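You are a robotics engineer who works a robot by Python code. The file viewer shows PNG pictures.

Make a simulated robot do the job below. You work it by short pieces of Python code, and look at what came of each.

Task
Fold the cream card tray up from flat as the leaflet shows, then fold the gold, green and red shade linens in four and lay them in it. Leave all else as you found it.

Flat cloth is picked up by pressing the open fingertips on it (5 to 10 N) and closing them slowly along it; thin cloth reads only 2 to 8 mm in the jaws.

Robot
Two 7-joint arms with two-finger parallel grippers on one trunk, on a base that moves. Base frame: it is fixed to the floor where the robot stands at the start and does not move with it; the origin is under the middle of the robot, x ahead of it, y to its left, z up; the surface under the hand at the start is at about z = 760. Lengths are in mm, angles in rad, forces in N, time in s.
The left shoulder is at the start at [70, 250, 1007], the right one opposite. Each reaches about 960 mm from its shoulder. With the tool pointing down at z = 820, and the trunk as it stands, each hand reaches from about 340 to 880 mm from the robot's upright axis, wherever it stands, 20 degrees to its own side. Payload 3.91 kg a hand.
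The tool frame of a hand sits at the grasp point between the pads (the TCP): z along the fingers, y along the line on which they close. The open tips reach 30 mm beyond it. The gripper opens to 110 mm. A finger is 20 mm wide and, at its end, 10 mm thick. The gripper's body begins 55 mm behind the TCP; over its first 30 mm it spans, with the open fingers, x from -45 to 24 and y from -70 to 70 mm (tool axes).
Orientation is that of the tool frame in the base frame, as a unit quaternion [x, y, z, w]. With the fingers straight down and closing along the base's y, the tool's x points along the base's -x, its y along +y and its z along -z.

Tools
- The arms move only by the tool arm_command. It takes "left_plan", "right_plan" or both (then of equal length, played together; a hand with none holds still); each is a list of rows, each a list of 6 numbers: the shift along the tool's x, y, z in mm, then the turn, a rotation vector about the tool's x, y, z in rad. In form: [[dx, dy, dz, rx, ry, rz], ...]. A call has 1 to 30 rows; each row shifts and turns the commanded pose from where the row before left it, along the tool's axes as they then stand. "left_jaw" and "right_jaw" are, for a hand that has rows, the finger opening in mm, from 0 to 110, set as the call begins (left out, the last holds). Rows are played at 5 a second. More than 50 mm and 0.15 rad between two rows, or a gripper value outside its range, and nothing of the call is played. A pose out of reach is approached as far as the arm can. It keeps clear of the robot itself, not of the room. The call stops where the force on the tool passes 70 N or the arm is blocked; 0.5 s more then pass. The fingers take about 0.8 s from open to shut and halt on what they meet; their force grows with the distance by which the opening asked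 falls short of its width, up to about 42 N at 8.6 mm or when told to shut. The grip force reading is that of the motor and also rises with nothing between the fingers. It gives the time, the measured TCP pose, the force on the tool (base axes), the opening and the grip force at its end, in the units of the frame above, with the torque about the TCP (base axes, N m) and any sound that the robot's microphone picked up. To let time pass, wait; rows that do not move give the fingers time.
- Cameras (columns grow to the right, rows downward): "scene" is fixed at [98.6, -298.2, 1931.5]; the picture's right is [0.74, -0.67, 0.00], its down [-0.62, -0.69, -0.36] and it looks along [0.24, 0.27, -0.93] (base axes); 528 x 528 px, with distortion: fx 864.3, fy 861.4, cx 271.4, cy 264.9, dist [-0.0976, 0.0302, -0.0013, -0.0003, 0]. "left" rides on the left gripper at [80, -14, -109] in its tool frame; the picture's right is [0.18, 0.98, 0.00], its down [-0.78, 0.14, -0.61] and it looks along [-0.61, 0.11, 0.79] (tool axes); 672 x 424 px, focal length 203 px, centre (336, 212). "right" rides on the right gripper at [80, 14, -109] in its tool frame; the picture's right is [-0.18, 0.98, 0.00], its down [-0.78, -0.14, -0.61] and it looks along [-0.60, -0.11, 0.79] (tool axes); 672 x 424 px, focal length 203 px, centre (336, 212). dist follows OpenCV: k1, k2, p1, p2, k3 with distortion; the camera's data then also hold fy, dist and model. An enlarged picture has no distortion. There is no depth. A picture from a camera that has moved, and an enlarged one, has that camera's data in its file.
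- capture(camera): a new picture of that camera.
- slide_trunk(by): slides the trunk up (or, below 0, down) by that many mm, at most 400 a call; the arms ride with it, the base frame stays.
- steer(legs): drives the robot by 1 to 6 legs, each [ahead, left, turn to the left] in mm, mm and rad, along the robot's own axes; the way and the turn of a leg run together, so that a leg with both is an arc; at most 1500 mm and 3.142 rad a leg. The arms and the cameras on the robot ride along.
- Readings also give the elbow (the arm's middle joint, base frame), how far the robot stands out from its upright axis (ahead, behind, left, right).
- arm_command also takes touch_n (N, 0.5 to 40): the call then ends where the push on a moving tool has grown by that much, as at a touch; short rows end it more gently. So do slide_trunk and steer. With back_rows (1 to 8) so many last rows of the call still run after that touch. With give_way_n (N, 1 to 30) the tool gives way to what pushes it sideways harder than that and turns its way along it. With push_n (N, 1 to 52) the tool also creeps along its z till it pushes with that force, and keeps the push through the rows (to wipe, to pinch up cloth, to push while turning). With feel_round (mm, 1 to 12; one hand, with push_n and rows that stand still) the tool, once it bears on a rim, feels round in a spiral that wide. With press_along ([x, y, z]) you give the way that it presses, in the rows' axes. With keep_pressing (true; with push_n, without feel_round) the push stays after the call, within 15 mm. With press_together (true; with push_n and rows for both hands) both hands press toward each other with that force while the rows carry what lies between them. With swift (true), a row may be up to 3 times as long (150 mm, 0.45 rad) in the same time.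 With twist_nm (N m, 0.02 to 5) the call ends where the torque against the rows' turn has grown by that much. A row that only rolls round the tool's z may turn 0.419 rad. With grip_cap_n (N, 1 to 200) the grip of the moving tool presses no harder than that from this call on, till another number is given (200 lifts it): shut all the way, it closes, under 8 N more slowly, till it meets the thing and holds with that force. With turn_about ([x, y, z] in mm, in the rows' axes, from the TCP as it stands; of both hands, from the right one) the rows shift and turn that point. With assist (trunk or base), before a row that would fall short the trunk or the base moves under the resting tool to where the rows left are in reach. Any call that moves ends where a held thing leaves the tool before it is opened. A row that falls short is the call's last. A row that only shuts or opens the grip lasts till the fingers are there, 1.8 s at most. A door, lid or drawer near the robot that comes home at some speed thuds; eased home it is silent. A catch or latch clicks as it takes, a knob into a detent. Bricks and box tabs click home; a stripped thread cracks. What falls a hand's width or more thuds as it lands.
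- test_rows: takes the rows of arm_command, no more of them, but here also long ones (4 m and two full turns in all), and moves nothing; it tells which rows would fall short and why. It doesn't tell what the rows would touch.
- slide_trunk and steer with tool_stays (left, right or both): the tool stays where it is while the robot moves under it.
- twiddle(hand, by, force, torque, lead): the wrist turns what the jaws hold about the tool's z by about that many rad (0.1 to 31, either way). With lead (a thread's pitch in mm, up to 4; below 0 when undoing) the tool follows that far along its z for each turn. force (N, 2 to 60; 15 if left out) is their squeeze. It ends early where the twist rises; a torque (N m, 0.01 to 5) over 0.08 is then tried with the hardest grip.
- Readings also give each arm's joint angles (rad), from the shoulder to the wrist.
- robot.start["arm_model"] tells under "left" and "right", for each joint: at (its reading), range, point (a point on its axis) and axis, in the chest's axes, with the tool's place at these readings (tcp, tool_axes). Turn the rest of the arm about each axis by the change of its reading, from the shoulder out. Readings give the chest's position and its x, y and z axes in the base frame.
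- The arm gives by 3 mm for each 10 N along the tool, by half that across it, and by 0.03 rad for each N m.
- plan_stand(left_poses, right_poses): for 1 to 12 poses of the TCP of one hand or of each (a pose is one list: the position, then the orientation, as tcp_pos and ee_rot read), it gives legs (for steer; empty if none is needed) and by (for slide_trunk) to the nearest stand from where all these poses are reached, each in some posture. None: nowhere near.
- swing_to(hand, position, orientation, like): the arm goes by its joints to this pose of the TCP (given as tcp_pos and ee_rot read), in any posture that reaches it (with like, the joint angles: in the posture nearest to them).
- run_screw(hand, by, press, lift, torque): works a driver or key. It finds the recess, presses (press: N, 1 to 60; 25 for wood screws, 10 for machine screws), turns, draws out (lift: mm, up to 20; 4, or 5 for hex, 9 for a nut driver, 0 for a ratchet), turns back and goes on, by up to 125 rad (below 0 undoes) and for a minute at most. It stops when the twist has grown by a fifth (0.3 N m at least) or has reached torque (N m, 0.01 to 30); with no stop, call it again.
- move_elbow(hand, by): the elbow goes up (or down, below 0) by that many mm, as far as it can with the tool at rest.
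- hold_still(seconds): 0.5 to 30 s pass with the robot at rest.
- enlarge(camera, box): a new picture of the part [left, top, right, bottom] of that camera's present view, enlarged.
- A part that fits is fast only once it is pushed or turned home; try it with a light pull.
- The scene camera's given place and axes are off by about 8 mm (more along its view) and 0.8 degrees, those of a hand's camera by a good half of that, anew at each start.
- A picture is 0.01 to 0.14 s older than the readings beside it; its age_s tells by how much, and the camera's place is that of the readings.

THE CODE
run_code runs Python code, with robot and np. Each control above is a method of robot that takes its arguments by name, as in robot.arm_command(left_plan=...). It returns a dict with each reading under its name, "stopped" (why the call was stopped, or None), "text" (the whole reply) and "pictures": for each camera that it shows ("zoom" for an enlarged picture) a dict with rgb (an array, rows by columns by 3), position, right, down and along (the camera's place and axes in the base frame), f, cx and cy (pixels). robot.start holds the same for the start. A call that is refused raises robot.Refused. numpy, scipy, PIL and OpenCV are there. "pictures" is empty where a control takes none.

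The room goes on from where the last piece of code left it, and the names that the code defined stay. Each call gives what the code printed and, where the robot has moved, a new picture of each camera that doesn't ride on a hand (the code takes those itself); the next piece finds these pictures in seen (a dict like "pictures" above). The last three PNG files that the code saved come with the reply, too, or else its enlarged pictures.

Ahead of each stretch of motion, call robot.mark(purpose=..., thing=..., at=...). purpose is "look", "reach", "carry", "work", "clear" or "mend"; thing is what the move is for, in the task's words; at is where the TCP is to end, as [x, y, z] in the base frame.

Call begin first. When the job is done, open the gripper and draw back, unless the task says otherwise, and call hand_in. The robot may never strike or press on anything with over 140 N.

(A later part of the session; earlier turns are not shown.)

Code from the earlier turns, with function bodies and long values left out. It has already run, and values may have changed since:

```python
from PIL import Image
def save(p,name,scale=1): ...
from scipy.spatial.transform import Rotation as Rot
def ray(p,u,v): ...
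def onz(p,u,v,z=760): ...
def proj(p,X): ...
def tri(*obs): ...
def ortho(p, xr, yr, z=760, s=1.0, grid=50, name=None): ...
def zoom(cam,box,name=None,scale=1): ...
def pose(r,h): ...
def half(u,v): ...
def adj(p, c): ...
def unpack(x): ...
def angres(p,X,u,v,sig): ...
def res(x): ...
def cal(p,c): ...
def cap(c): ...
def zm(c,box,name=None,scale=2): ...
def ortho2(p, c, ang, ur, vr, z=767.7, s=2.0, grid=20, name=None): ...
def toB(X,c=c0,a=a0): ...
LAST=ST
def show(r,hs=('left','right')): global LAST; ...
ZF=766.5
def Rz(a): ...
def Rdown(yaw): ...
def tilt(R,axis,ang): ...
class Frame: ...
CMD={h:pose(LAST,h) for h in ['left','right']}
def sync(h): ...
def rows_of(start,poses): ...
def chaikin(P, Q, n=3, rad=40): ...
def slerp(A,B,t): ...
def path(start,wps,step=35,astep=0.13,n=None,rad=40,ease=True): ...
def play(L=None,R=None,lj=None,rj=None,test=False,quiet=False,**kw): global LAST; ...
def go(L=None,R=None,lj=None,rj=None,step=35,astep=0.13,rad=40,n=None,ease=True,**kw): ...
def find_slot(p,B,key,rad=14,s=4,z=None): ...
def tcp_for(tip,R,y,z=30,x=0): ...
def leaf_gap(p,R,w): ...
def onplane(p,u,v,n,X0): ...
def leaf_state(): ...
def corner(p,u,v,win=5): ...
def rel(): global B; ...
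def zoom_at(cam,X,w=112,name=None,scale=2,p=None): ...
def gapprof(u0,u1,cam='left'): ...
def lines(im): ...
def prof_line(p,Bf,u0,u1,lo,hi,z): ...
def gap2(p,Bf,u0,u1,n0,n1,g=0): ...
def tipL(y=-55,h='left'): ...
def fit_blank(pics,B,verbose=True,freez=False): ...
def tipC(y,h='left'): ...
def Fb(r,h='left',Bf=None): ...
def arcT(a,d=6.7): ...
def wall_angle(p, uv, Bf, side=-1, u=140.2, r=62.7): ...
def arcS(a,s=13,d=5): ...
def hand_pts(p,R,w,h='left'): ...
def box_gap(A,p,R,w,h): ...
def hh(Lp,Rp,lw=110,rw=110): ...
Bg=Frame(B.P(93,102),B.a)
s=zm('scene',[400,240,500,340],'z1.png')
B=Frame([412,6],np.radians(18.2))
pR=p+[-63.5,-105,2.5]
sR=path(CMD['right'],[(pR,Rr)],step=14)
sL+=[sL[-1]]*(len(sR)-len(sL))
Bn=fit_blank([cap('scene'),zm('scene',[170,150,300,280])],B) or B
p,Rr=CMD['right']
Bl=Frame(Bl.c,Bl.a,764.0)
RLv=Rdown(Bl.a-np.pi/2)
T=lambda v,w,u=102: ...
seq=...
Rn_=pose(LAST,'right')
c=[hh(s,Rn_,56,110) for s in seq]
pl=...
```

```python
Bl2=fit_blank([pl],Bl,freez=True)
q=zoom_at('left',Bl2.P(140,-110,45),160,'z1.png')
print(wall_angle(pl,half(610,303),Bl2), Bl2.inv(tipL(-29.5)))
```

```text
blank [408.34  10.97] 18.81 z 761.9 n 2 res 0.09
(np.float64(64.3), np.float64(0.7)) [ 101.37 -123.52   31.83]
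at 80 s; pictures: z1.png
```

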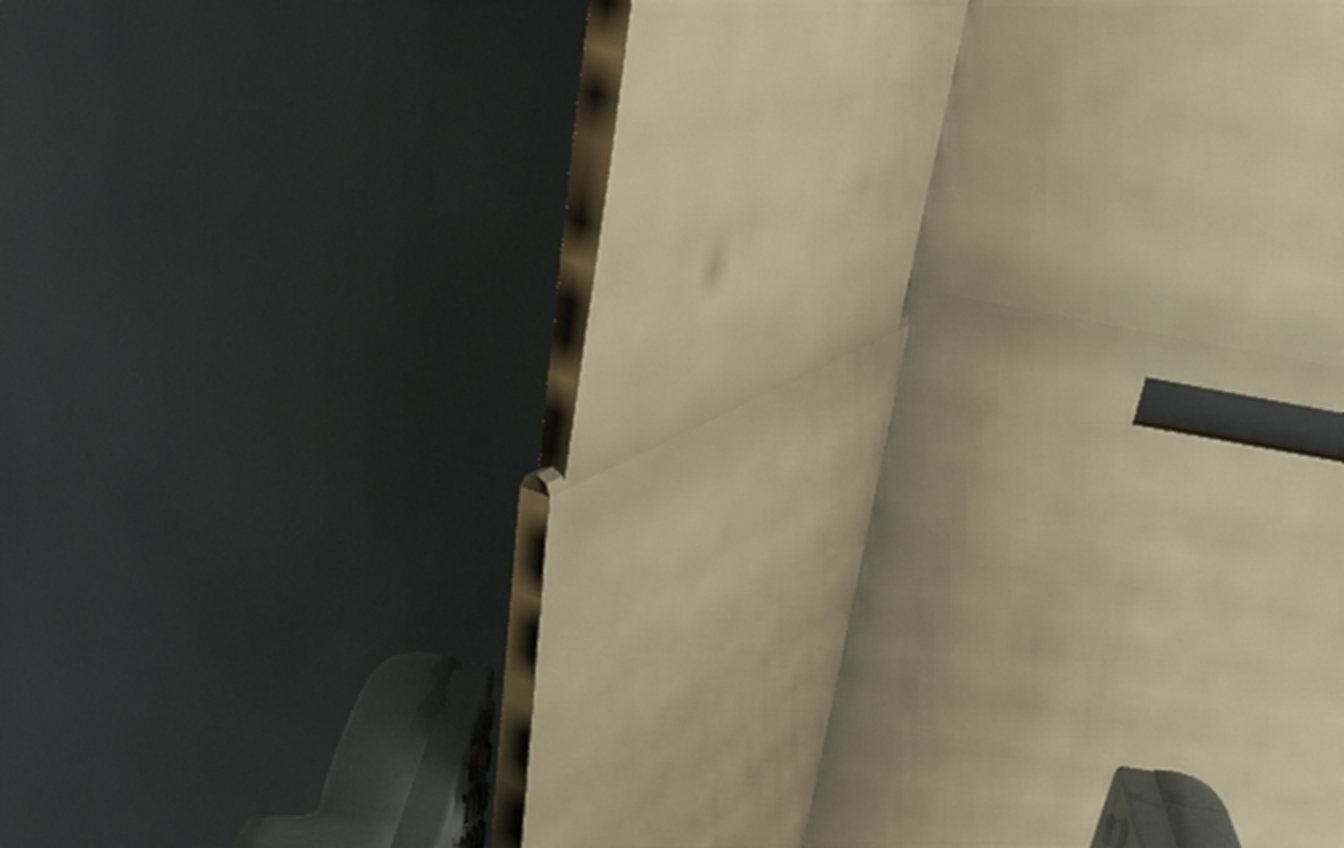

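```python
Bl=Frame(Bl2.c,Bl2.a,764.0); RLv=Rdown(Bl.a-np.pi/2)
pr=pose(LAST,'right')[0]; Br=Frame(pr+53*Bl.u+4.5*Bl.v,Bl.a,767.3); print(Br.c)
LF=Frame(Br.c,Br.a)
Rr=Rdown(Bl.a+0.008)
pL=Bl.P(16,-94,36); pR=Br.P(40,96,41)
sR=[(CMD['right'][0]+[0,0,9],CMD['right'][1]),(CMD['right'][0]+[0,0,20],CMD['right'][1])]
sR+=path(sR[-1],[(Br.P(-42,96,46),Rr),(pR,Rr)],step=30,rad=30)
sL=[CMD['left']]*6; sL+=path(sL[-1],[(pL,RLv)],step=22)
sR+=[sR[-1]]*(len(sL)-len(sR))
c=[hh(a,b,56,110) for a,b in zip(sL,sR)]; print(c,[leaf_gap(p,R,110) for p,R in sR])
if min(c)>8:
    robot.mark(purpose='mend',thing='cream card tray (wedged in the leaflet)',at=list(pL))
    r=play(R=sR[:2]); 
    if abs(r['right_ft_force'][2])<2:
        r=play(L=sL[2:],R=sR[2:])
    save(cap('left'),'z1.png',2); save(cap('right'),'z2.png',2)
```

```text
[410.87  10.72 767.3 ]
[37, 33, 32, 47, 68, 61, 28, 18, 19, 19, 19, 19] [89.3, 94.8, 81.5, 57.3, 33.1, 13.1, 9.0, 8.1, 7.7, 7.7, 7.7, 7.7]
t 81.0 stopped None
  right pos [422.7, -43.6, 807.3] F [-0.2, 0.2, -0.3] T [-0.03, -0.03, 0.0] w 110.0 gf 0.0 q [1.587, 0.436, -1.609, 1.532, -1.548, 1.545, -2.173]
  {"right joints allow a turn about the tool's z of": [5.236, -0.698]}
  err right [-1.9  -0.97 -3.2 ] 0.0206
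t 84.0 stopped None
  left pos [313.3, -5.0, 799.5] F [-0.1, 0.2, 0.2] T [-0.03, 0.0, 0.01] w 55.7 gf 0.1 q [1.508, 0.288, -1.534, 1.723, 1.513, -1.604, -0.051]
  right pos [485.0, 80.0, 804.0] F [-0.3, -0.2, -0.2] T [0.03, -0.03, 0.01] w 110.0 gf 0.1 q [1.573, 0.058, -1.602, 0.955, -1.55, 1.552, -2.354]
  {"left joints allow a turn about the tool's z of": [2.793, -2.967], "right joints allow a turn about the tool's z of": [5.411, -0.524]}
  err left [-0.9 -0.8 -0.5] 0.006
  err right [-3.85  0.46 -4.3 ] 0.0161
at 84 s; pictures: scene, z1.png, z2.png
```

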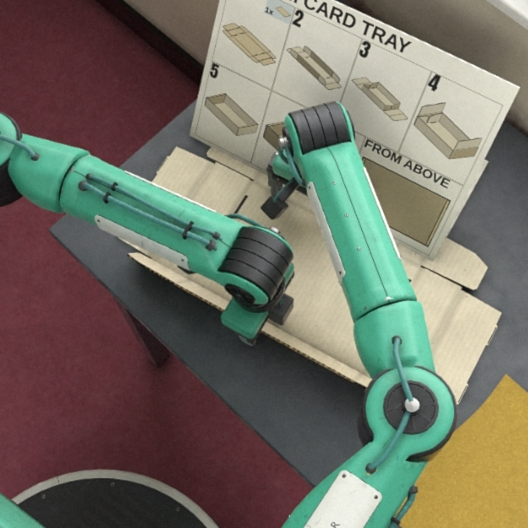

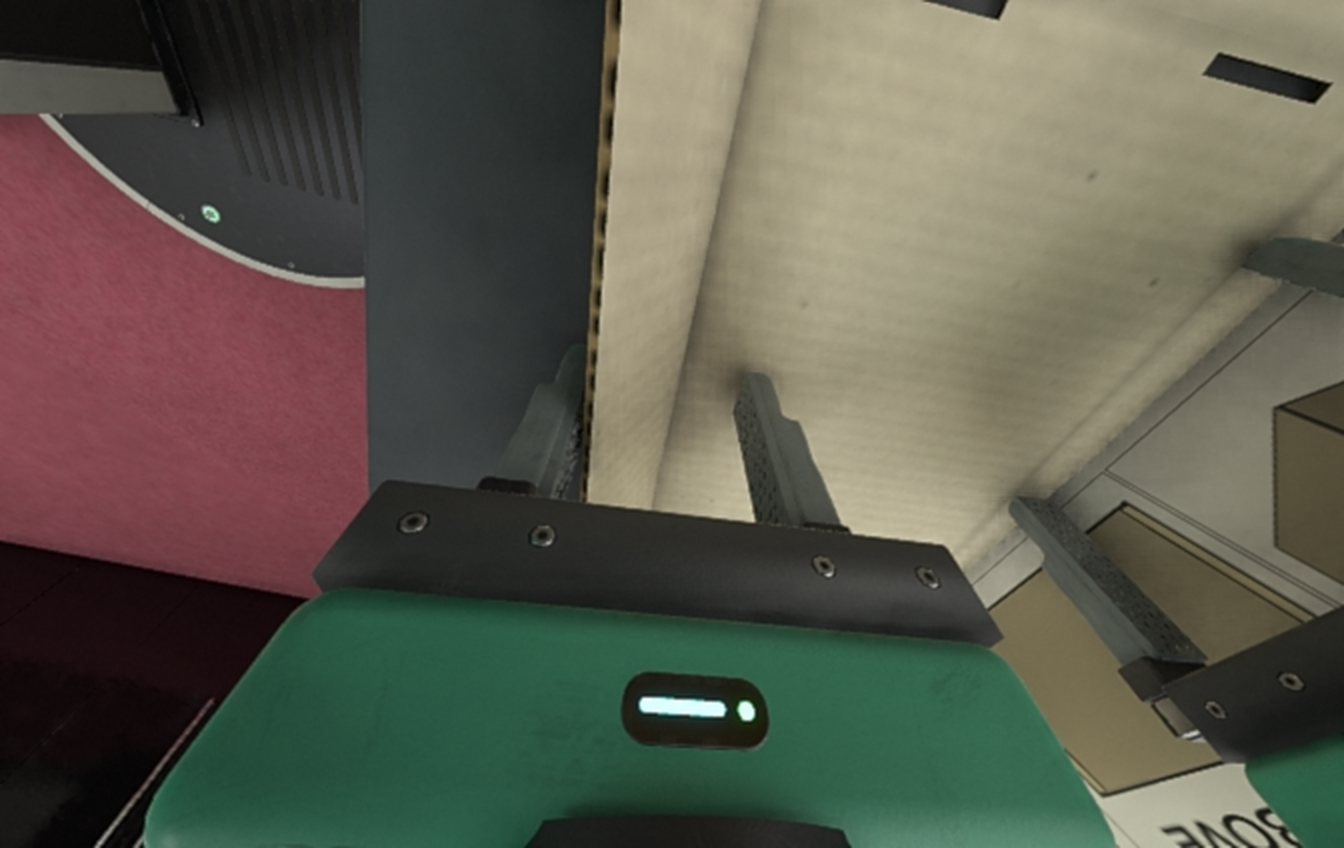

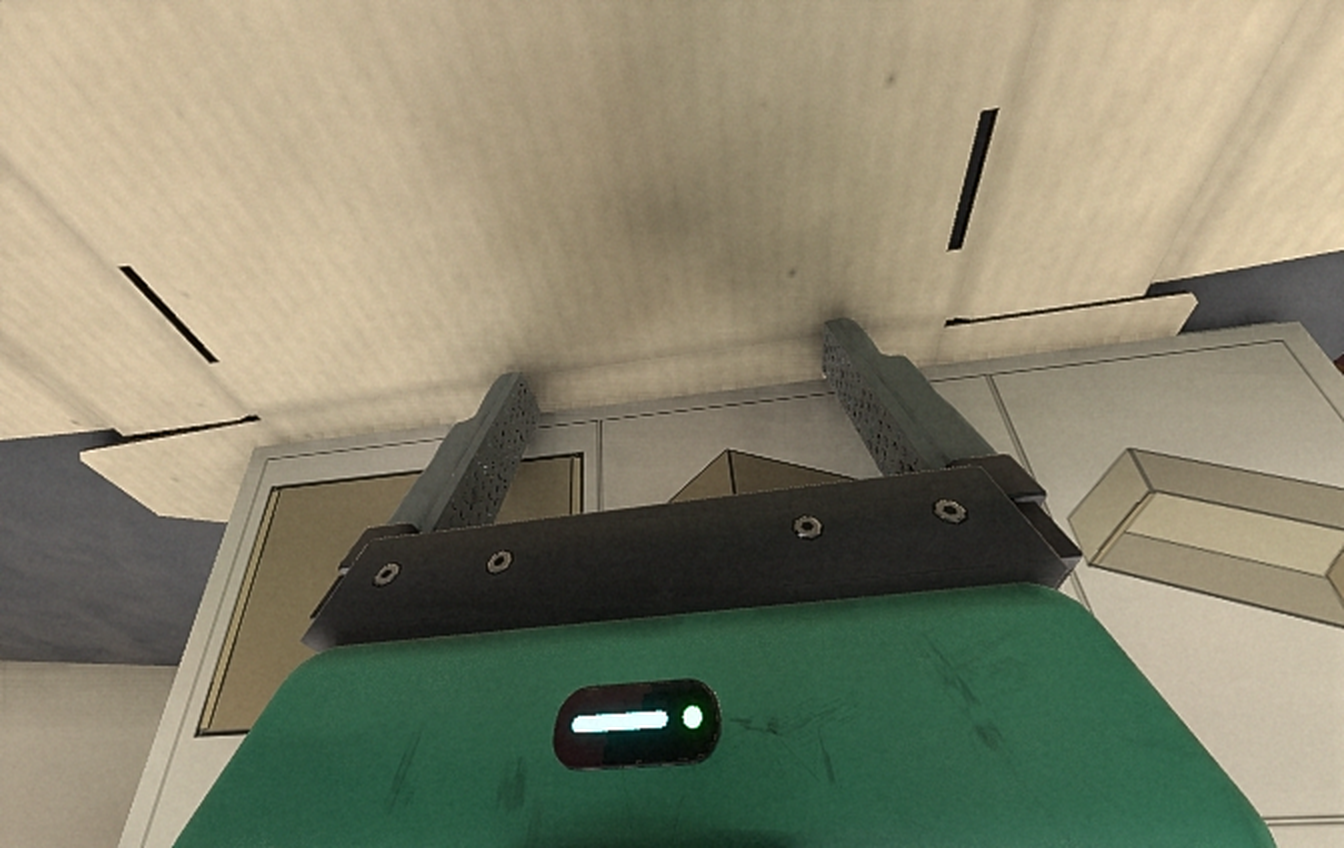

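```python
sync('right')
Br=fit_blank([cap('right')],Br,freez=True); print(Br.inv(CMD['right'][0]), Rot.from_matrix(Rdown(Br.a).T@CMD['right'][1]).as_rotvec())
Rr=Rdown(Br.a+0.008); t0=Br.inv(CMD['right'][0])
pl0=CMD['left'][0]
robot.mark(purpose='mend',thing='cream card tray (wedged in the leaflet)',at=list(pl0-75*Bl.v))
sR=path(CMD['right'],[(Br.P(t0[0],99,t0[2]),Rr)],n=5)
sL=path(CMD['left'],[(pl0+1*Bl.v,RLv)],n=5)
r=play(L=sL,R=sR,lj=0)
sR=path(CMD['right'],[(Br.P(t0[0],107,t0[2]),Rr)],n=6)
sL=path(CMD['left'],[(pl0-22*Bl.v,RLv)],n=6)
r=play(L=sL,R=sR); print(Fb(r),Fb(r,'right'))
save(cap('left'),'z1.png',2); save(cap('right'),'z2.png',2)
```

```text
blank [406.66  12.7 ] 18.6 z 771.3 n 2 res 0.1
[38.79 95.71 32.66] [ 0.    0.01 -0.03]
t 85.1 stopped None
  left pos [313.4, -4.2, 800.7] F [-0.3, -0.5, 2.0] T [-0.27, -0.19, 0.02] w 2.2 gf 42.0 q [1.51, 0.293, -1.531, 1.728, 1.51, -1.599, -0.052]
  right pos [488.0, 81.1, 804.1] F [-0.6, -0.2, -0.1] T [0.0, -0.03, -0.01] w 110.0 gf 0.1 q [1.573, 0.054, -1.6, 0.941, -1.552, 1.545, -2.344]
  {"left joints allow a turn about the tool's z of": [2.793, -2.967], "right joints allow a turn about the tool's z of": [5.411, -0.524]}
  err left [-1.75 -0.33  0.7 ] 0.002
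  err right [-0.12  0.05  0.1 ] 0.0046
t 86.5 stopped None
  left pos [304.4, -6.0, 802.1] F [37.4, 12.8, 0.2] T [0.34, -1.66, -0.13] w 2.5 gf 41.8 q [1.515, 0.3, -1.539, 1.787, 1.456, -1.595, 0.005]
  right pos [486.8, 84.2, 811.4] F [-31.4, -10.4, 18.5] T [-0.58, 0.6, -0.63] w 110.0 gf 0.1 q [1.58, 0.028, -1.597, 0.895, -1.534, 1.58, -2.351]
  {"left joints allow a turn about the tool's z of": [2.967, -2.967], "right joints allow a turn about the tool's z of": [5.411, -0.524]}
  err left [11.03  5.29  2.1 ] 0.0642
  err right [-8.9  0.6  7.4] 0.034
[ 0.06 39.53  0.2 ] [  0.28 -33.08  18.5 ]
at 87 s; pictures: scene, z1.png, z2.png
```

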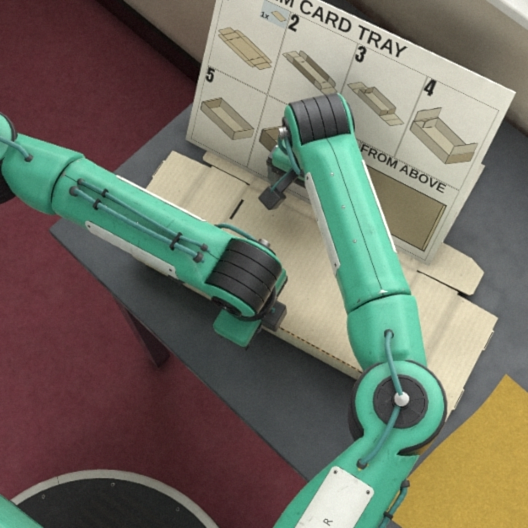

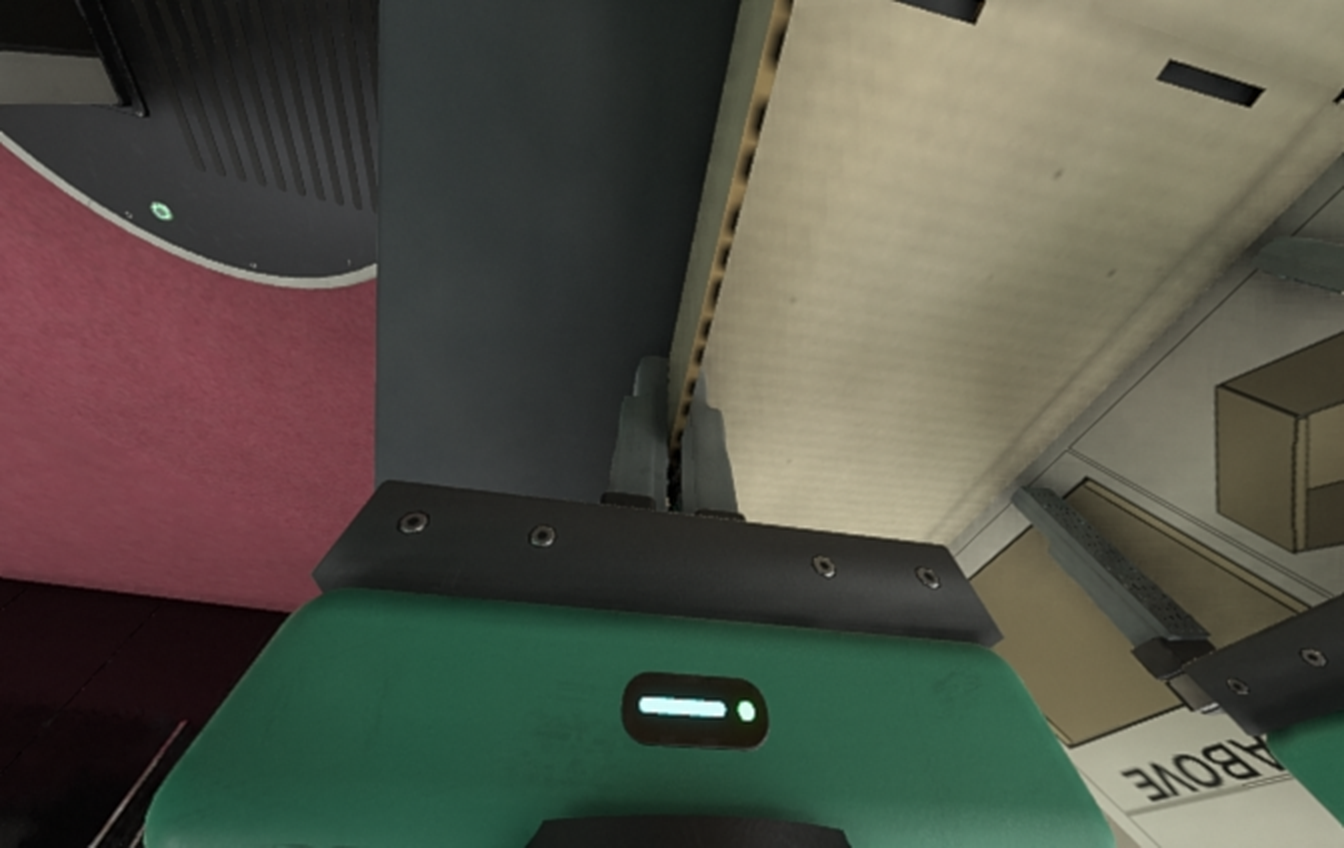

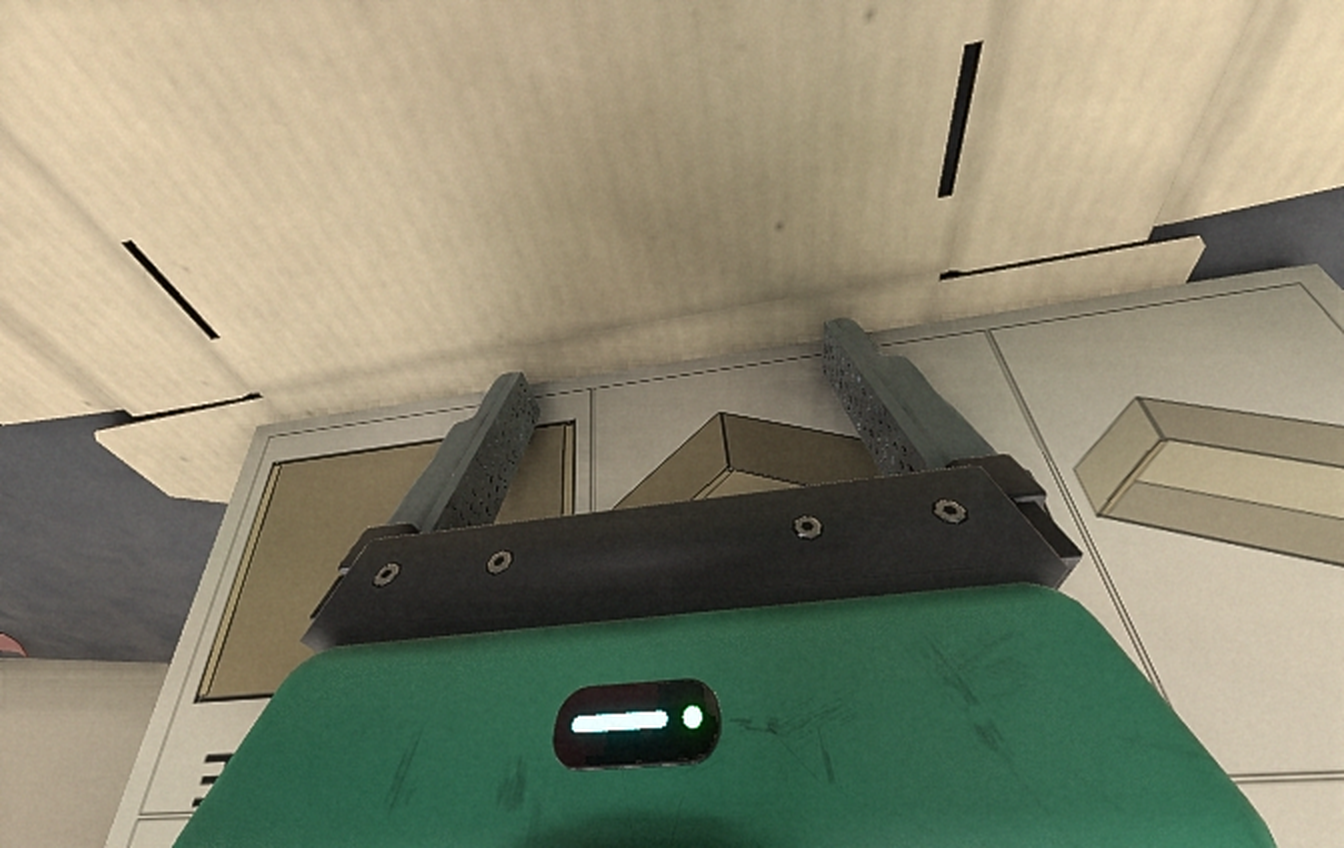

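```python
def gaps(g=(0,0)):
    global Br
    p=cap('right'); Bn=fit_blank([p],Br,freez=True,verbose=False)
    if Bn: Br=Bn
    out=[]
    for (u0,u1),gg in zip(((-135,-115),(170,200)),g):
        z=zoom_at('right',Br.P((u0+u1)/2,113+gg,5),130,p=p)
        out.append(prof_line(z,Br,u0,u1,109.5+gg,119.5+gg,Br.c[2]-ZF+7.2))
    return np.array(out)
g0=gaps((-1,1)); print(g0)
pl0,RLp=CMD['left']; pr0,Rr=CMD['right']
r=go(L=[(pl0-6*Bl.v,RLp)],R=[(pr0+3.5*Bl.v,Rr)],n=4); print(Fb(r),Fb(r,'right'))
g1=gaps((-1,1)); print(g1)
r=robot.hold_still(seconds=20); show(r); print(Fb(r),Fb(r,'right'))
g2=gaps((-1,1)); print(g2,(g2-g1)/20)
```

```text
[108.6  110.94]
t 87.5 stopped None
  left pos [301.8, -6.1, 802.5] F [50.9, 17.3, 0.0] T [0.46, -2.14, -0.18] w 2.9 gf 42.3 q [1.532, 0.302, -1.555, 1.805, 1.45, -1.583, 0.023]
  right pos [487.4, 85.5, 814.4] F [-42.8, -13.9, 25.8] T [-0.79, 0.9, -0.82] w 110.0 gf 0.1 q [1.585, 0.014, -1.593, 0.866, -1.524, 1.599, -2.365]
  {"left joints allow a turn about the tool's z of": [2.967, -2.967], "right joints allow a turn about the tool's z of": [5.411, -0.524]}
  err left [14.11  7.12  2.5 ] 0.0843
  err right [-11.61   0.77  10.4 ] 0.0474
[-0.04 53.76  0.  ] [  0.64 -45.    25.8 ]
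[118.36 110.77]
t 107.5 stopped None
  left pos [299.7, -7.0, 803.2] F [45.0, 13.6, 0.0] T [0.53, -1.91, -0.17] w 2.7 gf 42.1 q [1.531, 0.302, -1.553, 1.805, 1.457, -1.585, 0.021]
  right pos [486.5, 85.5, 815.6] F [-43.4, -14.0, 26.0] T [-0.82, 0.9, -0.88] w 110.0 gf 0.1 q [1.585, 0.01, -1.593, 0.86, -1.522, 1.6, -2.365]
  {'left_mean force': [47.16, 14.45, -0.15], 'right_mean force': [-42.94, -13.85, 25.76]}
[-1.64 46.98  0.  ] [  0.74 -45.6   26.  ]
[117.88 110.67] [-0.02 -0.  ]
at 108 s; pictures: scene, 189_zoom.png, 192_zoom.png, 193_zoom.png
```

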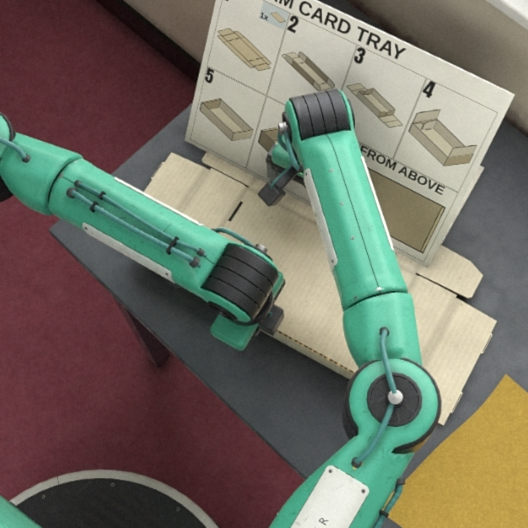

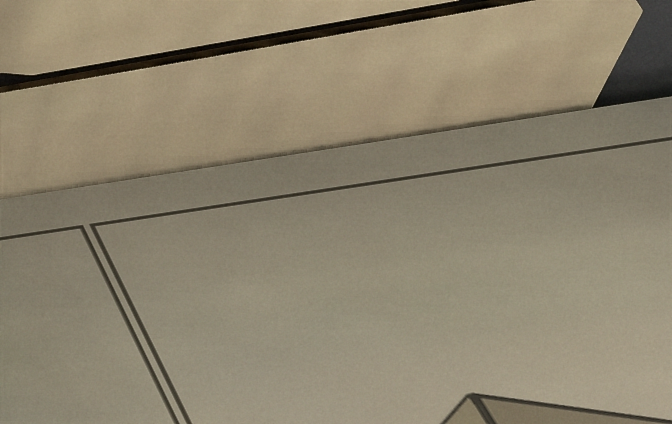

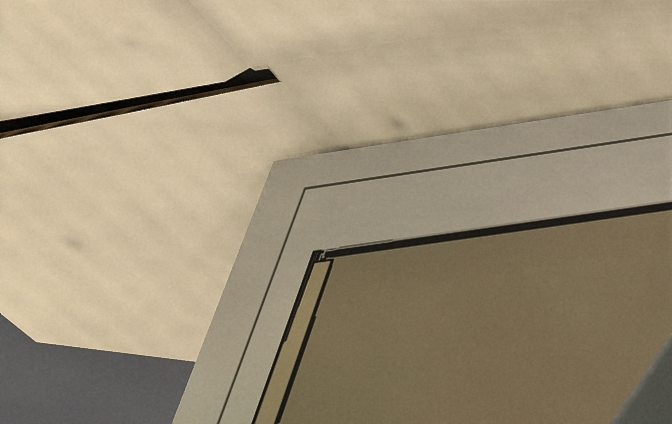

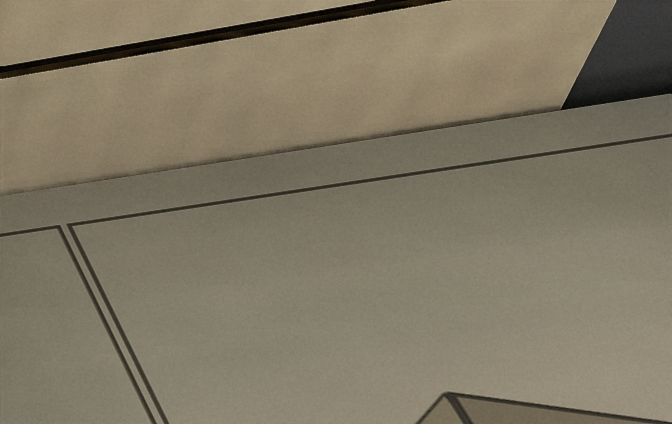

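```python
def edge_v(p,Bf,u0,u1,lo=98,hi=175):
    im=ortho2(p,Bf.c,Bf.a,(u0,u1),(lo,hi),z=ZF+1,s=10,grid=0).astype(float)
    s=((im[...,0]-im[...,2])/(im.sum(2)+1e-6)*3).mean(1); vv=hi-np.arange(len(s))/10
    ref=np.median(s[-50:]); sm=np.convolve(s,np.ones(5)/5,'same')
    idx=np.where(sm[:-30]<ref*0.72)[0]
    return vv[idx.max()] if len(idx) else np.nan
def slit_v(p,Bf,u0,u1): return prof_line(p,Bf,u0,u1,86,100,0)
def gaps(name=None):
    global B
    s=cap('scene')
    a=zoom_at('scene',B.P(-145,110),100,p=s); b=zoom_at('scene',B.P(185,115),110,p=s)
    # blank frame from the two slit lines
    va=slit_v(a,B,-143,-141); vb=slit_v(b,B,170,195)
    B=Frame(B.P(0,(va-92.95)*0.56+(vb-93.8)*0.44),B.a-((vb-93.8)-(va-92.95))/324)
    out=np.array([edge_v(a,B,-150,-125),edge_v(b,B,190,215)])
    if name: Image.fromarray(np.hstack([ortho2(b,B.c,B.a,(150,270),(70,175),s=5,grid=10),ortho2(a,B.c,B.a,(-210,-100),(70,175),s=5,grid=10)])).save(name)
    return out
B=Frame(Bl.P(0,-10)+[3,0,0],Bl.a+0.01)
g=gaps(); g=gaps('z1.png'); print(g,B.c,np.degrees(B.a))
```

```text
[108.8 112.8] [396.45   5.84 766.5 ] 18.601981154524797
at 108 s; pictures: z1.png
```

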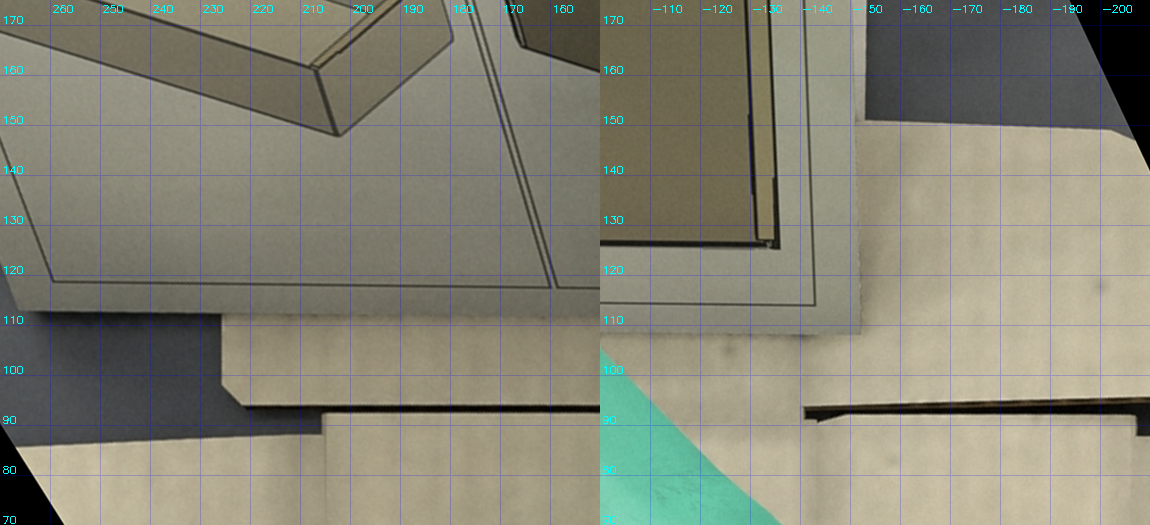

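```python
def corner_u(p,Bf,v0):
    im=ortho2(p,Bf.c,Bf.a,(-175,-80),(v0+0.8,v0+4),z=ZF+2,s=10,grid=0).astype(float)
    s=((im[...,0]-im[...,2])/(im.sum(2)+1e-6)*3).mean(0); uu=-80-np.arange(len(s))/10
    ref=np.median(s[-50:]); idx=np.where(np.convolve(s,np.ones(5)/5,'same')[:-30]<ref*0.72)[0]
    return uu[idx.max()] if len(idx) else np.nan
def status(name=None):
    global B
    s=cap('scene'); q=find_slot(zoom_at('scene',B.P(136,48),70,p=s),B,'LF')
    if q is not None: B=Frame(B.P(B.inv(q)[0]-136.3,0),B.a)
    g=gaps(name); cu=corner_u(zoom_at('scene',B.P(-140,g[0]),100,p=s),B,g[0])
    LFc=B.P(cu+209,g[0]+(g[1]-g[0])*0.58+82)
    print('t',LAST['t'],'gap R,L',g,'corner u',round(cu,1),'blank',B.c[:2],round(np.degrees(B.a),1),'leaflet off',LFc[:2]-[578.3,93.6],'FL',Fb(LAST),'FR',Fb(LAST,'right'))
    return g,cu
status()
r=play(L=[CMD['left']]*4,push_n=52,press_along=[0,-1,0],keep_pressing=True)
for i in range(2):
    LAST=robot.hold_still(seconds=30); status('z1.png')
show(LAST)
```

```text
t 107.5 gap R,L [109.1 112.8] corner u -149.8 blank [396.31   5.74] 18.6 leaflet off [-17.62  29.74] FL [-1.64 46.98  0.  ] FR [  0.74 -45.6   26.  ]
t 108.5 stopped None
  left pos [299.2, -7.1, 803.1] F [49.5, 14.9, -0.1] T [0.58, -2.02, -0.18] w 2.9 gf 42.3 q [1.532, 0.302, -1.555, 1.812, 1.45, -1.585, 0.026]
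  {'left_mean force': [48.17, 14.62, -0.08], 'left_still pressing with': 52, 'right_mean force': [-44.15, -14.25, 26.42], "left joints allow a turn about the tool's z of": [2.967, -2.967]}
  err left [11.51  6.12  3.1 ] 0.0829
t 138.6 gap R,L [111.4 115.1] corner u -149.7 blank [393.23   4.24] 18.3 leaflet off [-18.12  28.47] FL [-2.75 48.71 -0.1 ] FR [  1.04 -48.03  27.4 ]
t 168.6 gap R,L [174.9 117.3] corner u -171.9 blank [391.01   2.35] 18.2 leaflet off [13.46 13.76] FL [ 0.25 48.26  0.2 ] FR [  1.08 -48.76  27.9 ]
t 168.6 stopped None
  left pos [293.9, -9.8, 803.5] F [45.6, 15.8, 0.2] T [-0.13, -2.18, -0.36] w 2.9 gf 41.9 q [1.532, 0.298, -1.555, 1.82, 1.456, -1.59, 0.037]
  right pos [485.5, 85.5, 816.5] F [-46.5, -14.7, 27.9] T [-0.91, 0.98, -1.02] w 110.0 gf 0.1 q [1.587, 0.007, -1.593, 0.859, -1.52, 1.606, -2.358]
  {'left_mean force': [47.86, 13.1, -0.11], 'left_still pressing with': 52, 'right_mean force': [-46.31, -14.64, 27.82]}
at 170 s; pictures: scene, z1.png
```

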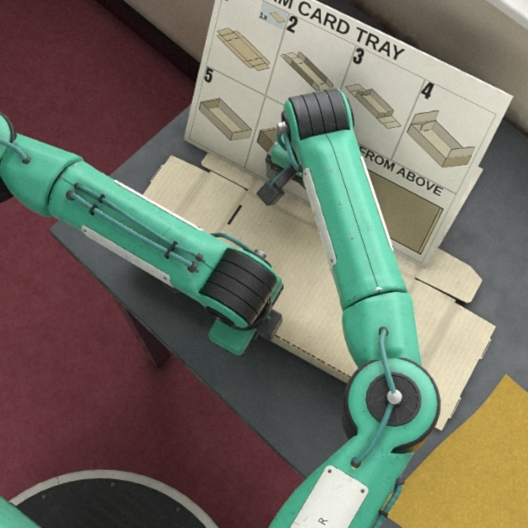

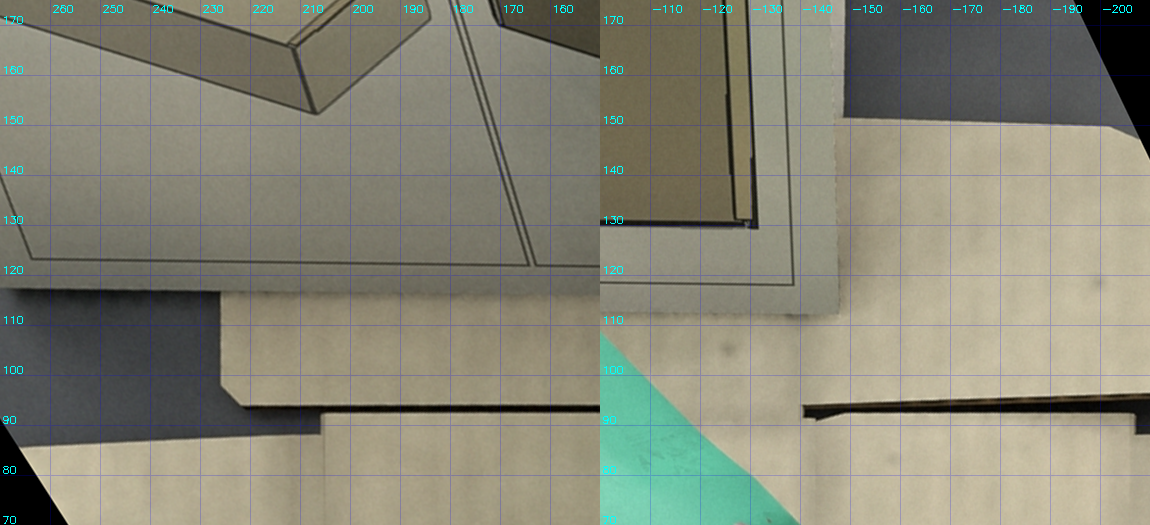

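```python
def edge_v(p,Bf,u0,u1,lo=98,hi=175):
    im=ortho2(p,Bf.c,Bf.a,(u0,u1),(lo,hi),z=ZF+1,s=10,grid=0).astype(float)
    s=((im[...,0]-im[...,2])/(im.sum(2)+1e-6)*3).mean(1); vv=hi-np.arange(len(s))/10
    ref=np.median(s[-50:]); sm=np.convolve(s,np.ones(5)/5,'same')
    idx=np.where(sm[3:-30]<ref*0.76)[0]
    return vv[idx.max()+3] if len(idx) else np.nan
CU=-147.7
def status(name='z1.png'):
    global B,CU
    s=cap('scene'); q=find_slot(zoom_at('scene',B.P(136,48),70,p=s),B,'LF')
    if q is not None: B=Frame(B.P(B.inv(q)[0]-136.3,B.inv(q)[1]-48.55),B.a)
    for k in range(2):
        a=zoom_at('scene',B.P(-145,120),100,p=s); b=zoom_at('scene',B.P(200,120),110,p=s)
        va=slit_v(a,B,-143,-141); vb=slit_v(b,B,170,195)
        B=Frame(B.P(0,(va-92.95)*0.56+(vb-93.8)*0.44),B.a-((vb-93.8)-(va-92.95))/324)
    g=np.array([edge_v(a,B,CU+4,CU+16),edge_v(b,B,185,200)])
    cu=corner_u(a,B,g[0])
    if abs(cu-CU)<14: CU=cu
    Image.fromarray(np.hstack([ortho2(b,B.c,B.a,(150,290),(70,175),s=4,grid=10),ortho2(a,B.c,B.a,(-200,-80),(70,175),s=4,grid=10)])).save(name)
    LFc=B.P(CU+209,g[0]+(g[1]-g[0])*0.58+82)
    print('t',LAST['t'],'gap R,L',g,'corner u',round(cu,1),'blank',B.c[:2],round(np.degrees(B.a),1),'leaflet off',LFc[:2]-[578.3,93.6],'FL',Fb(LAST),'FR',Fb(LAST,'right'))
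    return g
def shiftL(du,dz,n=10,F=52):
    p,R=CMD['left']; return play(L=path(CMD['left'],[(p+du*B.u+[0,0,dz],R)],n=n),push_n=F,press_along=[0,-1,0],keep_pressing=True,quiet=True)
def shiftR(du,dv=0):
    p,R=CMD['right']; return play(R=path(CMD['right'],[(p+du*B.u+dv*B.v,R)],n=4),quiet=True)
status()
r=shiftL(-12,8); print(r['stopped'],Fb(r),Fb(r,'right'))
r=shiftR(-10); print(r['stopped'],Fb(r),Fb(r,'right'))
for i in range(3):
    LAST=robot.hold_still(seconds=30); status()
show(LAST)
```

```text
t 168.6 gap R,L [112.5 117.3] corner u -146.7 blank [390.93   2.32] 18.2 leaflet off [-19.47  29.6 ] FL [ 0.25 48.26  0.2 ] FR [  1.08 -48.76  27.9 ]
None [ 8.3 51.  -2.1] [  0.47 -52.24  29.7 ]
None [ 4.09 51.57 -2.8 ] [  0.08 -50.47  29.  ]
t 205.8 gap R,L [115.2 120. ] corner u -146.3 blank [390.22  -5.41] 19.1 leaflet off [-19.71  25.8 ] FL [ 1.28 50.19 -1.7 ] FR [  0.14 -50.66  29.1 ]
t 236.7 gap R,L [117.1 122.3] corner u -145.2 blank [388.72  -7.15] 19.1 leaflet off [-19.56  25.8 ] FL [-1.08 48.76 -1.1 ] FR [  0.2  -50.22  28.6 ]
t 267.5 gap R,L [120.1 124.4] corner u -135.2 blank [386.55  -8.16] 19.0 leaflet off [-22.33  34.63] FL [-1.21 49.45 -0.8 ] FR [  0.26 -49.77  28.4 ]
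t 267.5 stopped None
  left pos [288.3, -22.3, 811.0] F [47.2, 14.8, -0.8] T [1.43, -1.89, 0.04] w 3.2 gf 42.2 q [1.541, 0.272, -1.546, 1.827, 1.459, -1.604, 0.077]
  right pos [488.3, 75.9, 817.1] F [-47.2, -15.8, 28.4] T [-0.8, 1.06, -0.83] w 110.0 gf 0.1 q [1.587, 0.035, -1.592, 0.883, -1.518, 1.606, -2.37]
  {'left_mean force': [46.57, 16.59, -1.15], 'left_still pressing with': 52, 'right_mean force': [-47.5, -15.97, 28.55]}
at 268 s; pictures: scene, z1.png
```

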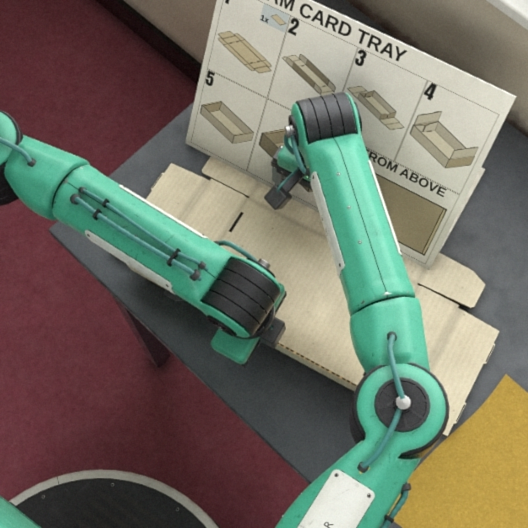

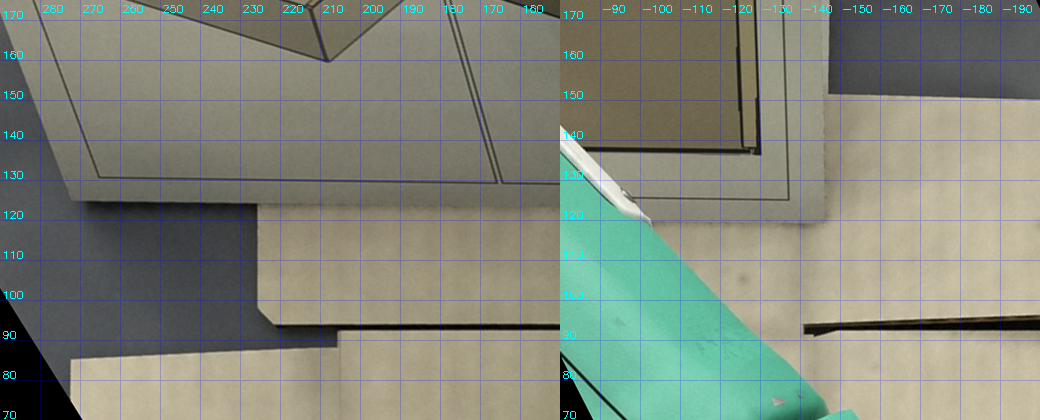

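```python
CU=-145.3
def corner_u(p,Bf,v0):
    im=ortho2(p,Bf.c,Bf.a,(-175,-100),(v0+2,v0+4.5),z=ZF+4,s=10,grid=0).astype(float)
    s=((im[...,0]-im[...,2])/(im.sum(2)+1e-6)*3).mean(0); uu=-100-np.arange(len(s))/10
    ref=np.median(s[-50:]); idx=np.where(np.convolve(s,np.ones(5)/5,'same')[:-30]<ref*0.76)[0]
    return uu[idx.max()] if len(idx) else np.nan
r=shiftL(-4,0,n=4)
for i in range(5):
    LAST=robot.hold_still(seconds=30); g=status()
    if LAST['stopped']: break
show(LAST)
```

```text
t 301.0 gap R,L [122.6 126.9] corner u -144.7 blank [385.21 -11.79] 19.3 leaflet off [-18.81  23.63] FL [-2.51 49.54 -0.2 ] FR [ -0.08 -50.    28.4 ]
t 331.7 gap R,L [125. 129.] corner u -145.3 blank [383.26 -13.05] 19.1 leaflet off [-18.14  22.11] FL [-0.77 49.71 -0.5 ] FR [  0.11 -49.93  28.2 ]
t 362.5 gap R,L [127.3 131.1] corner u -145.4 blank [381.52 -14.09] 19.1 leaflet off [-17.63  21.47] FL [-0.27 46.39 -0.4 ] FR [  0.2  -49.27  28.  ]
t 393.3 gap R,L [129.8 133.2] corner u -145.1 blank [380.43 -15.25] 19.0 leaflet off [-16.5  21.1] FL [-0.67 44.46  0.2 ] FR [  0.24 -46.93  26.5 ]
t 424.1 gap R,L [132.6 135.1] corner u -145.0 blank [379.26 -16.27] 18.8 leaflet off [-15.26  20.5 ] FL [ 1.34 41.97  0.8 ] FR [  0.04 -44.46  25.2 ]
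t 424.1 stopped None
  left pos [272.1, -32.9, 811.2] F [39.3, 14.8, 0.8] T [1.04, -1.89, 0.01] w 11.9 gf 41.9 q [1.538, 0.257, -1.543, 1.861, 1.466, -1.616, 0.124]
  right pos [489.4, 76.0, 815.6] F [-42.1, -14.3, 25.2] T [-0.66, 0.95, -0.63] w 110.0 gf 0.2 q [1.585, 0.035, -1.592, 0.883, -1.522, 1.599, -2.374]
  {'left_mean force': [40.77, 14.64, 0.34], 'left_still pressing with': 52, 'right_mean force': [-43.3, -14.65, 25.83]}
at 424 s; pictures: scene, z1.png
```

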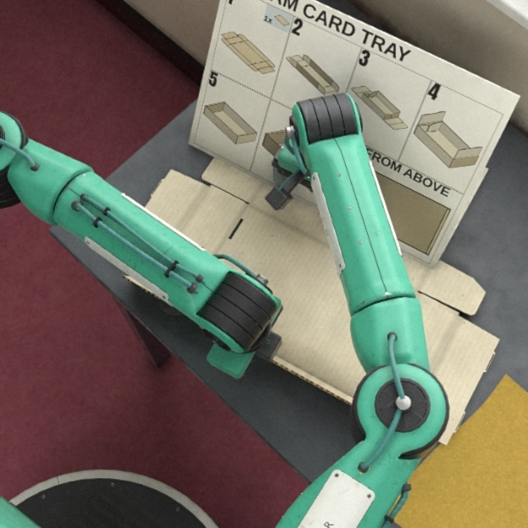

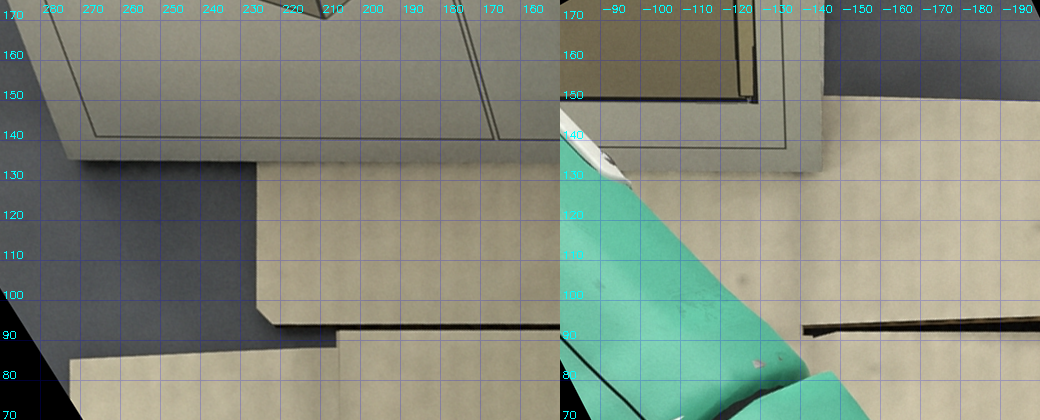

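```python
pl=cap('left'); save(pl,'z1.png',2)
Bx=fit_blank([pl],Frame(B.c+[-3,0,0],B.a),freez=True)
p,R=pose(LAST,'left'); print(B.inv(p+R@[0,6,30]),B.inv(CMD['left'][0]))
zoom_at('left',p+R@[0,0,10],220,'z2.png');
```

```text
too few slots [(136.3, 48.55)]
[ 19.19 -98.4   15.28] [ 16.47 -85.79  41.5 ]
at 427 s; pictures: z1.png, z2.png
```

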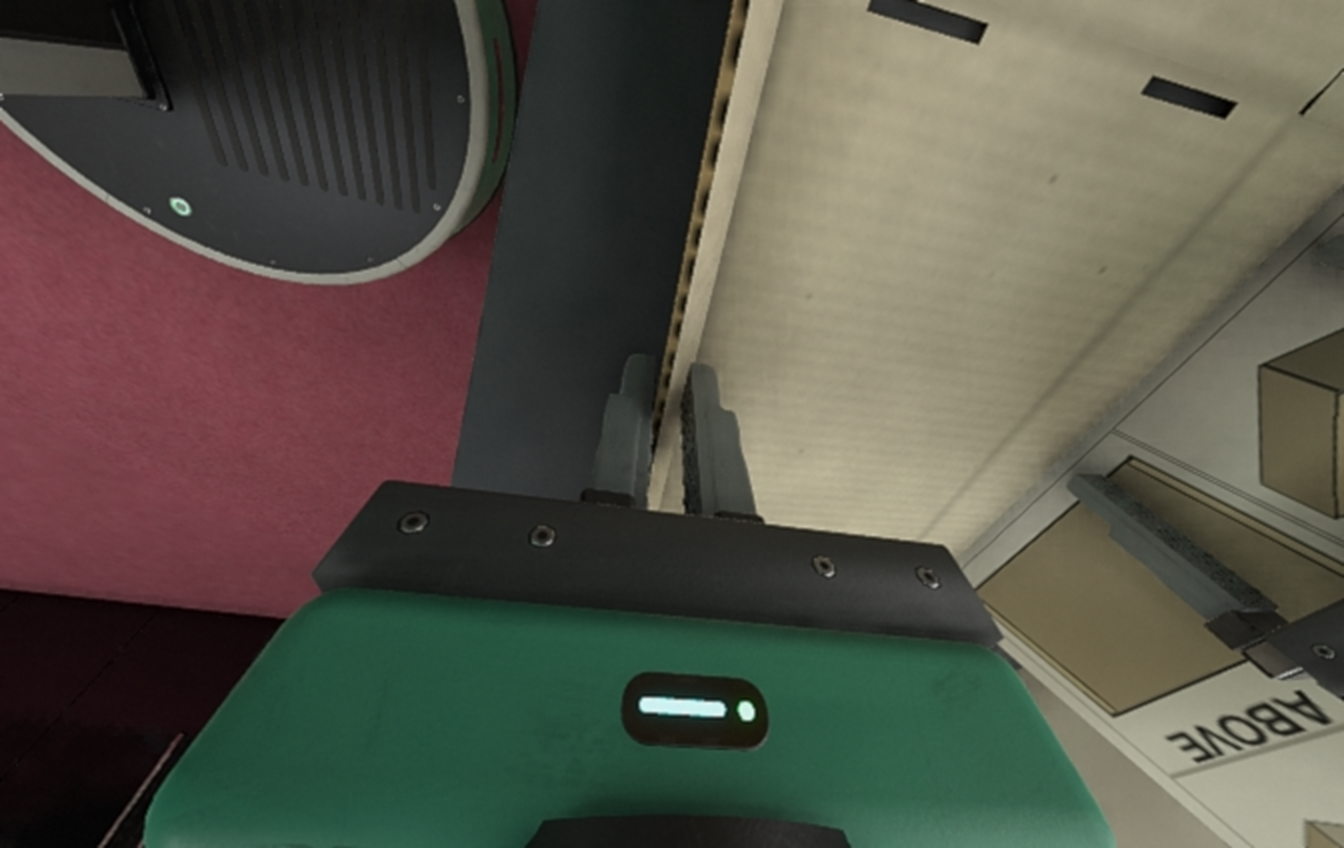

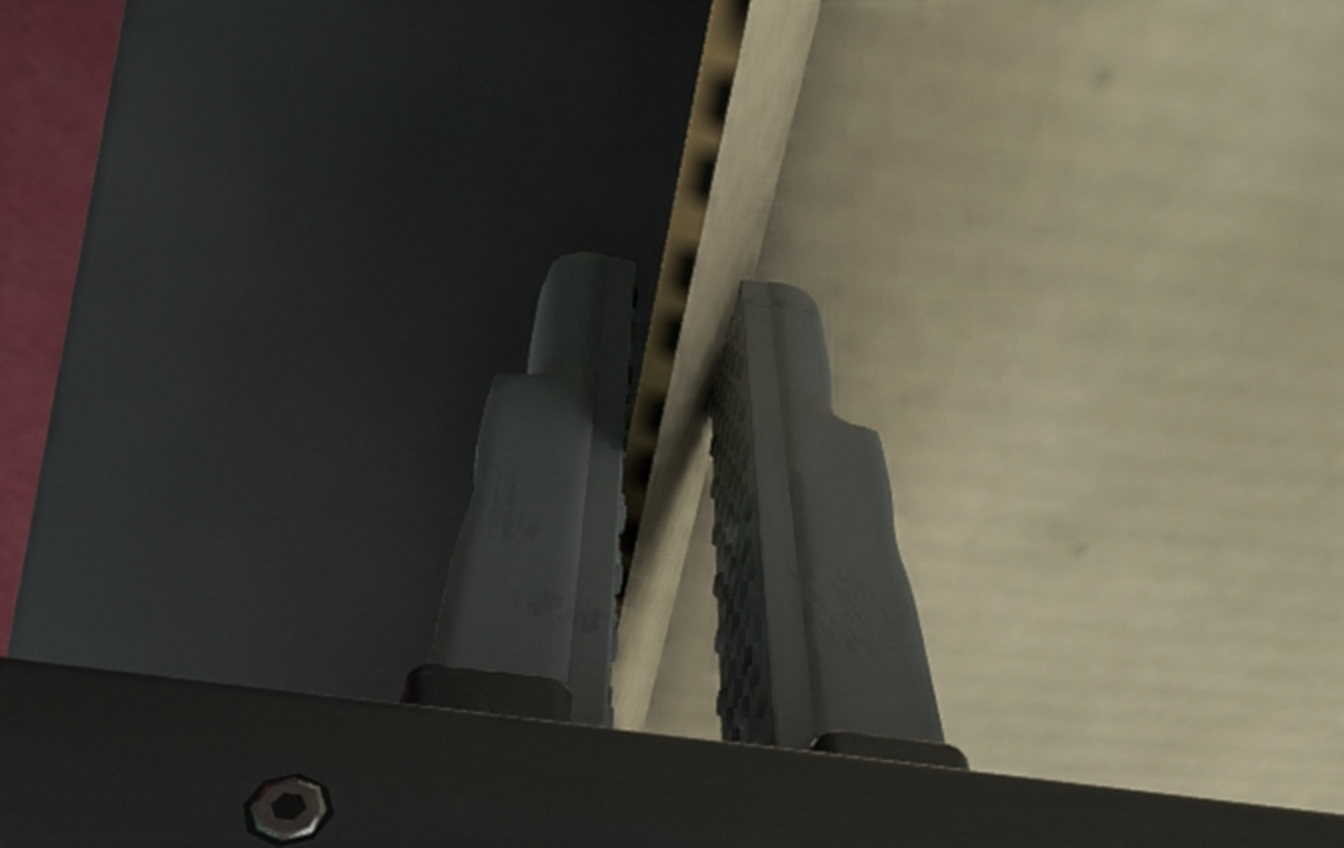

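```python
Bl=Frame(B.c+[-3,0,0],B.a,764.0)
pm=pose(LAST,'left')[0]; CMD['left']=(pm-10.4*B.v-1.7*B.u-[0,0,2.5],CMD['left'][1])
RLv=Rdown(B.a-np.pi/2)
pr0,Rr=CMD['right']
r=go(L=[(Bl.P(17,-87,45),RLv)],R=[(pr0-5*B.v,Rr)],n=4); print(Fb(r),Fb(r,'right'))
sync('left')
g=status(); Bl=Frame(B.c+[-3,0,0],B.a,764.0); print(Bl.inv(CMD['left'][0]))
save(cap('left'),'z2.png',2)
```

```text
t 430.3 stopped None
  left pos [289.5, -27.7, 811.6] F [12.9, 3.2, 6.1] T [0.82, -0.53, 0.04] w 2.1 gf 41.5 q [1.529, 0.257, -1.527, 1.787, 1.506, -1.62, 0.045]
  right pos [492.4, 74.2, 809.7] F [-19.3, -6.3, 11.2] T [-0.44, 0.36, -0.49] w 110.0 gf 0.0 q [1.58, 0.049, -1.597, 0.908, -1.538, 1.573, -2.363]
  {"left joints allow a turn about the tool's z of": [2.967, -2.967], "right joints allow a turn about the tool's z of": [5.411, -0.524]}
  err left [1.07 0.59 2.6 ] 0.0305
  err right [-5.01  0.58  5.7 ] 0.026
[-1.14 13.24  6.1 ] [  0.27 -20.3   11.2 ]
t 430.3 gap R,L [133.6 135.5] corner u -145.0 blank [384.87 -15.41] 18.8 leaflet off [-8.92 21.42] FL [-1.14 13.24  6.1 ] FR [  0.27 -20.3   11.2 ]
[ 18.14 -91.4   47.6 ]
at 431 s; pictures: scene, z1.png, z2.png
```

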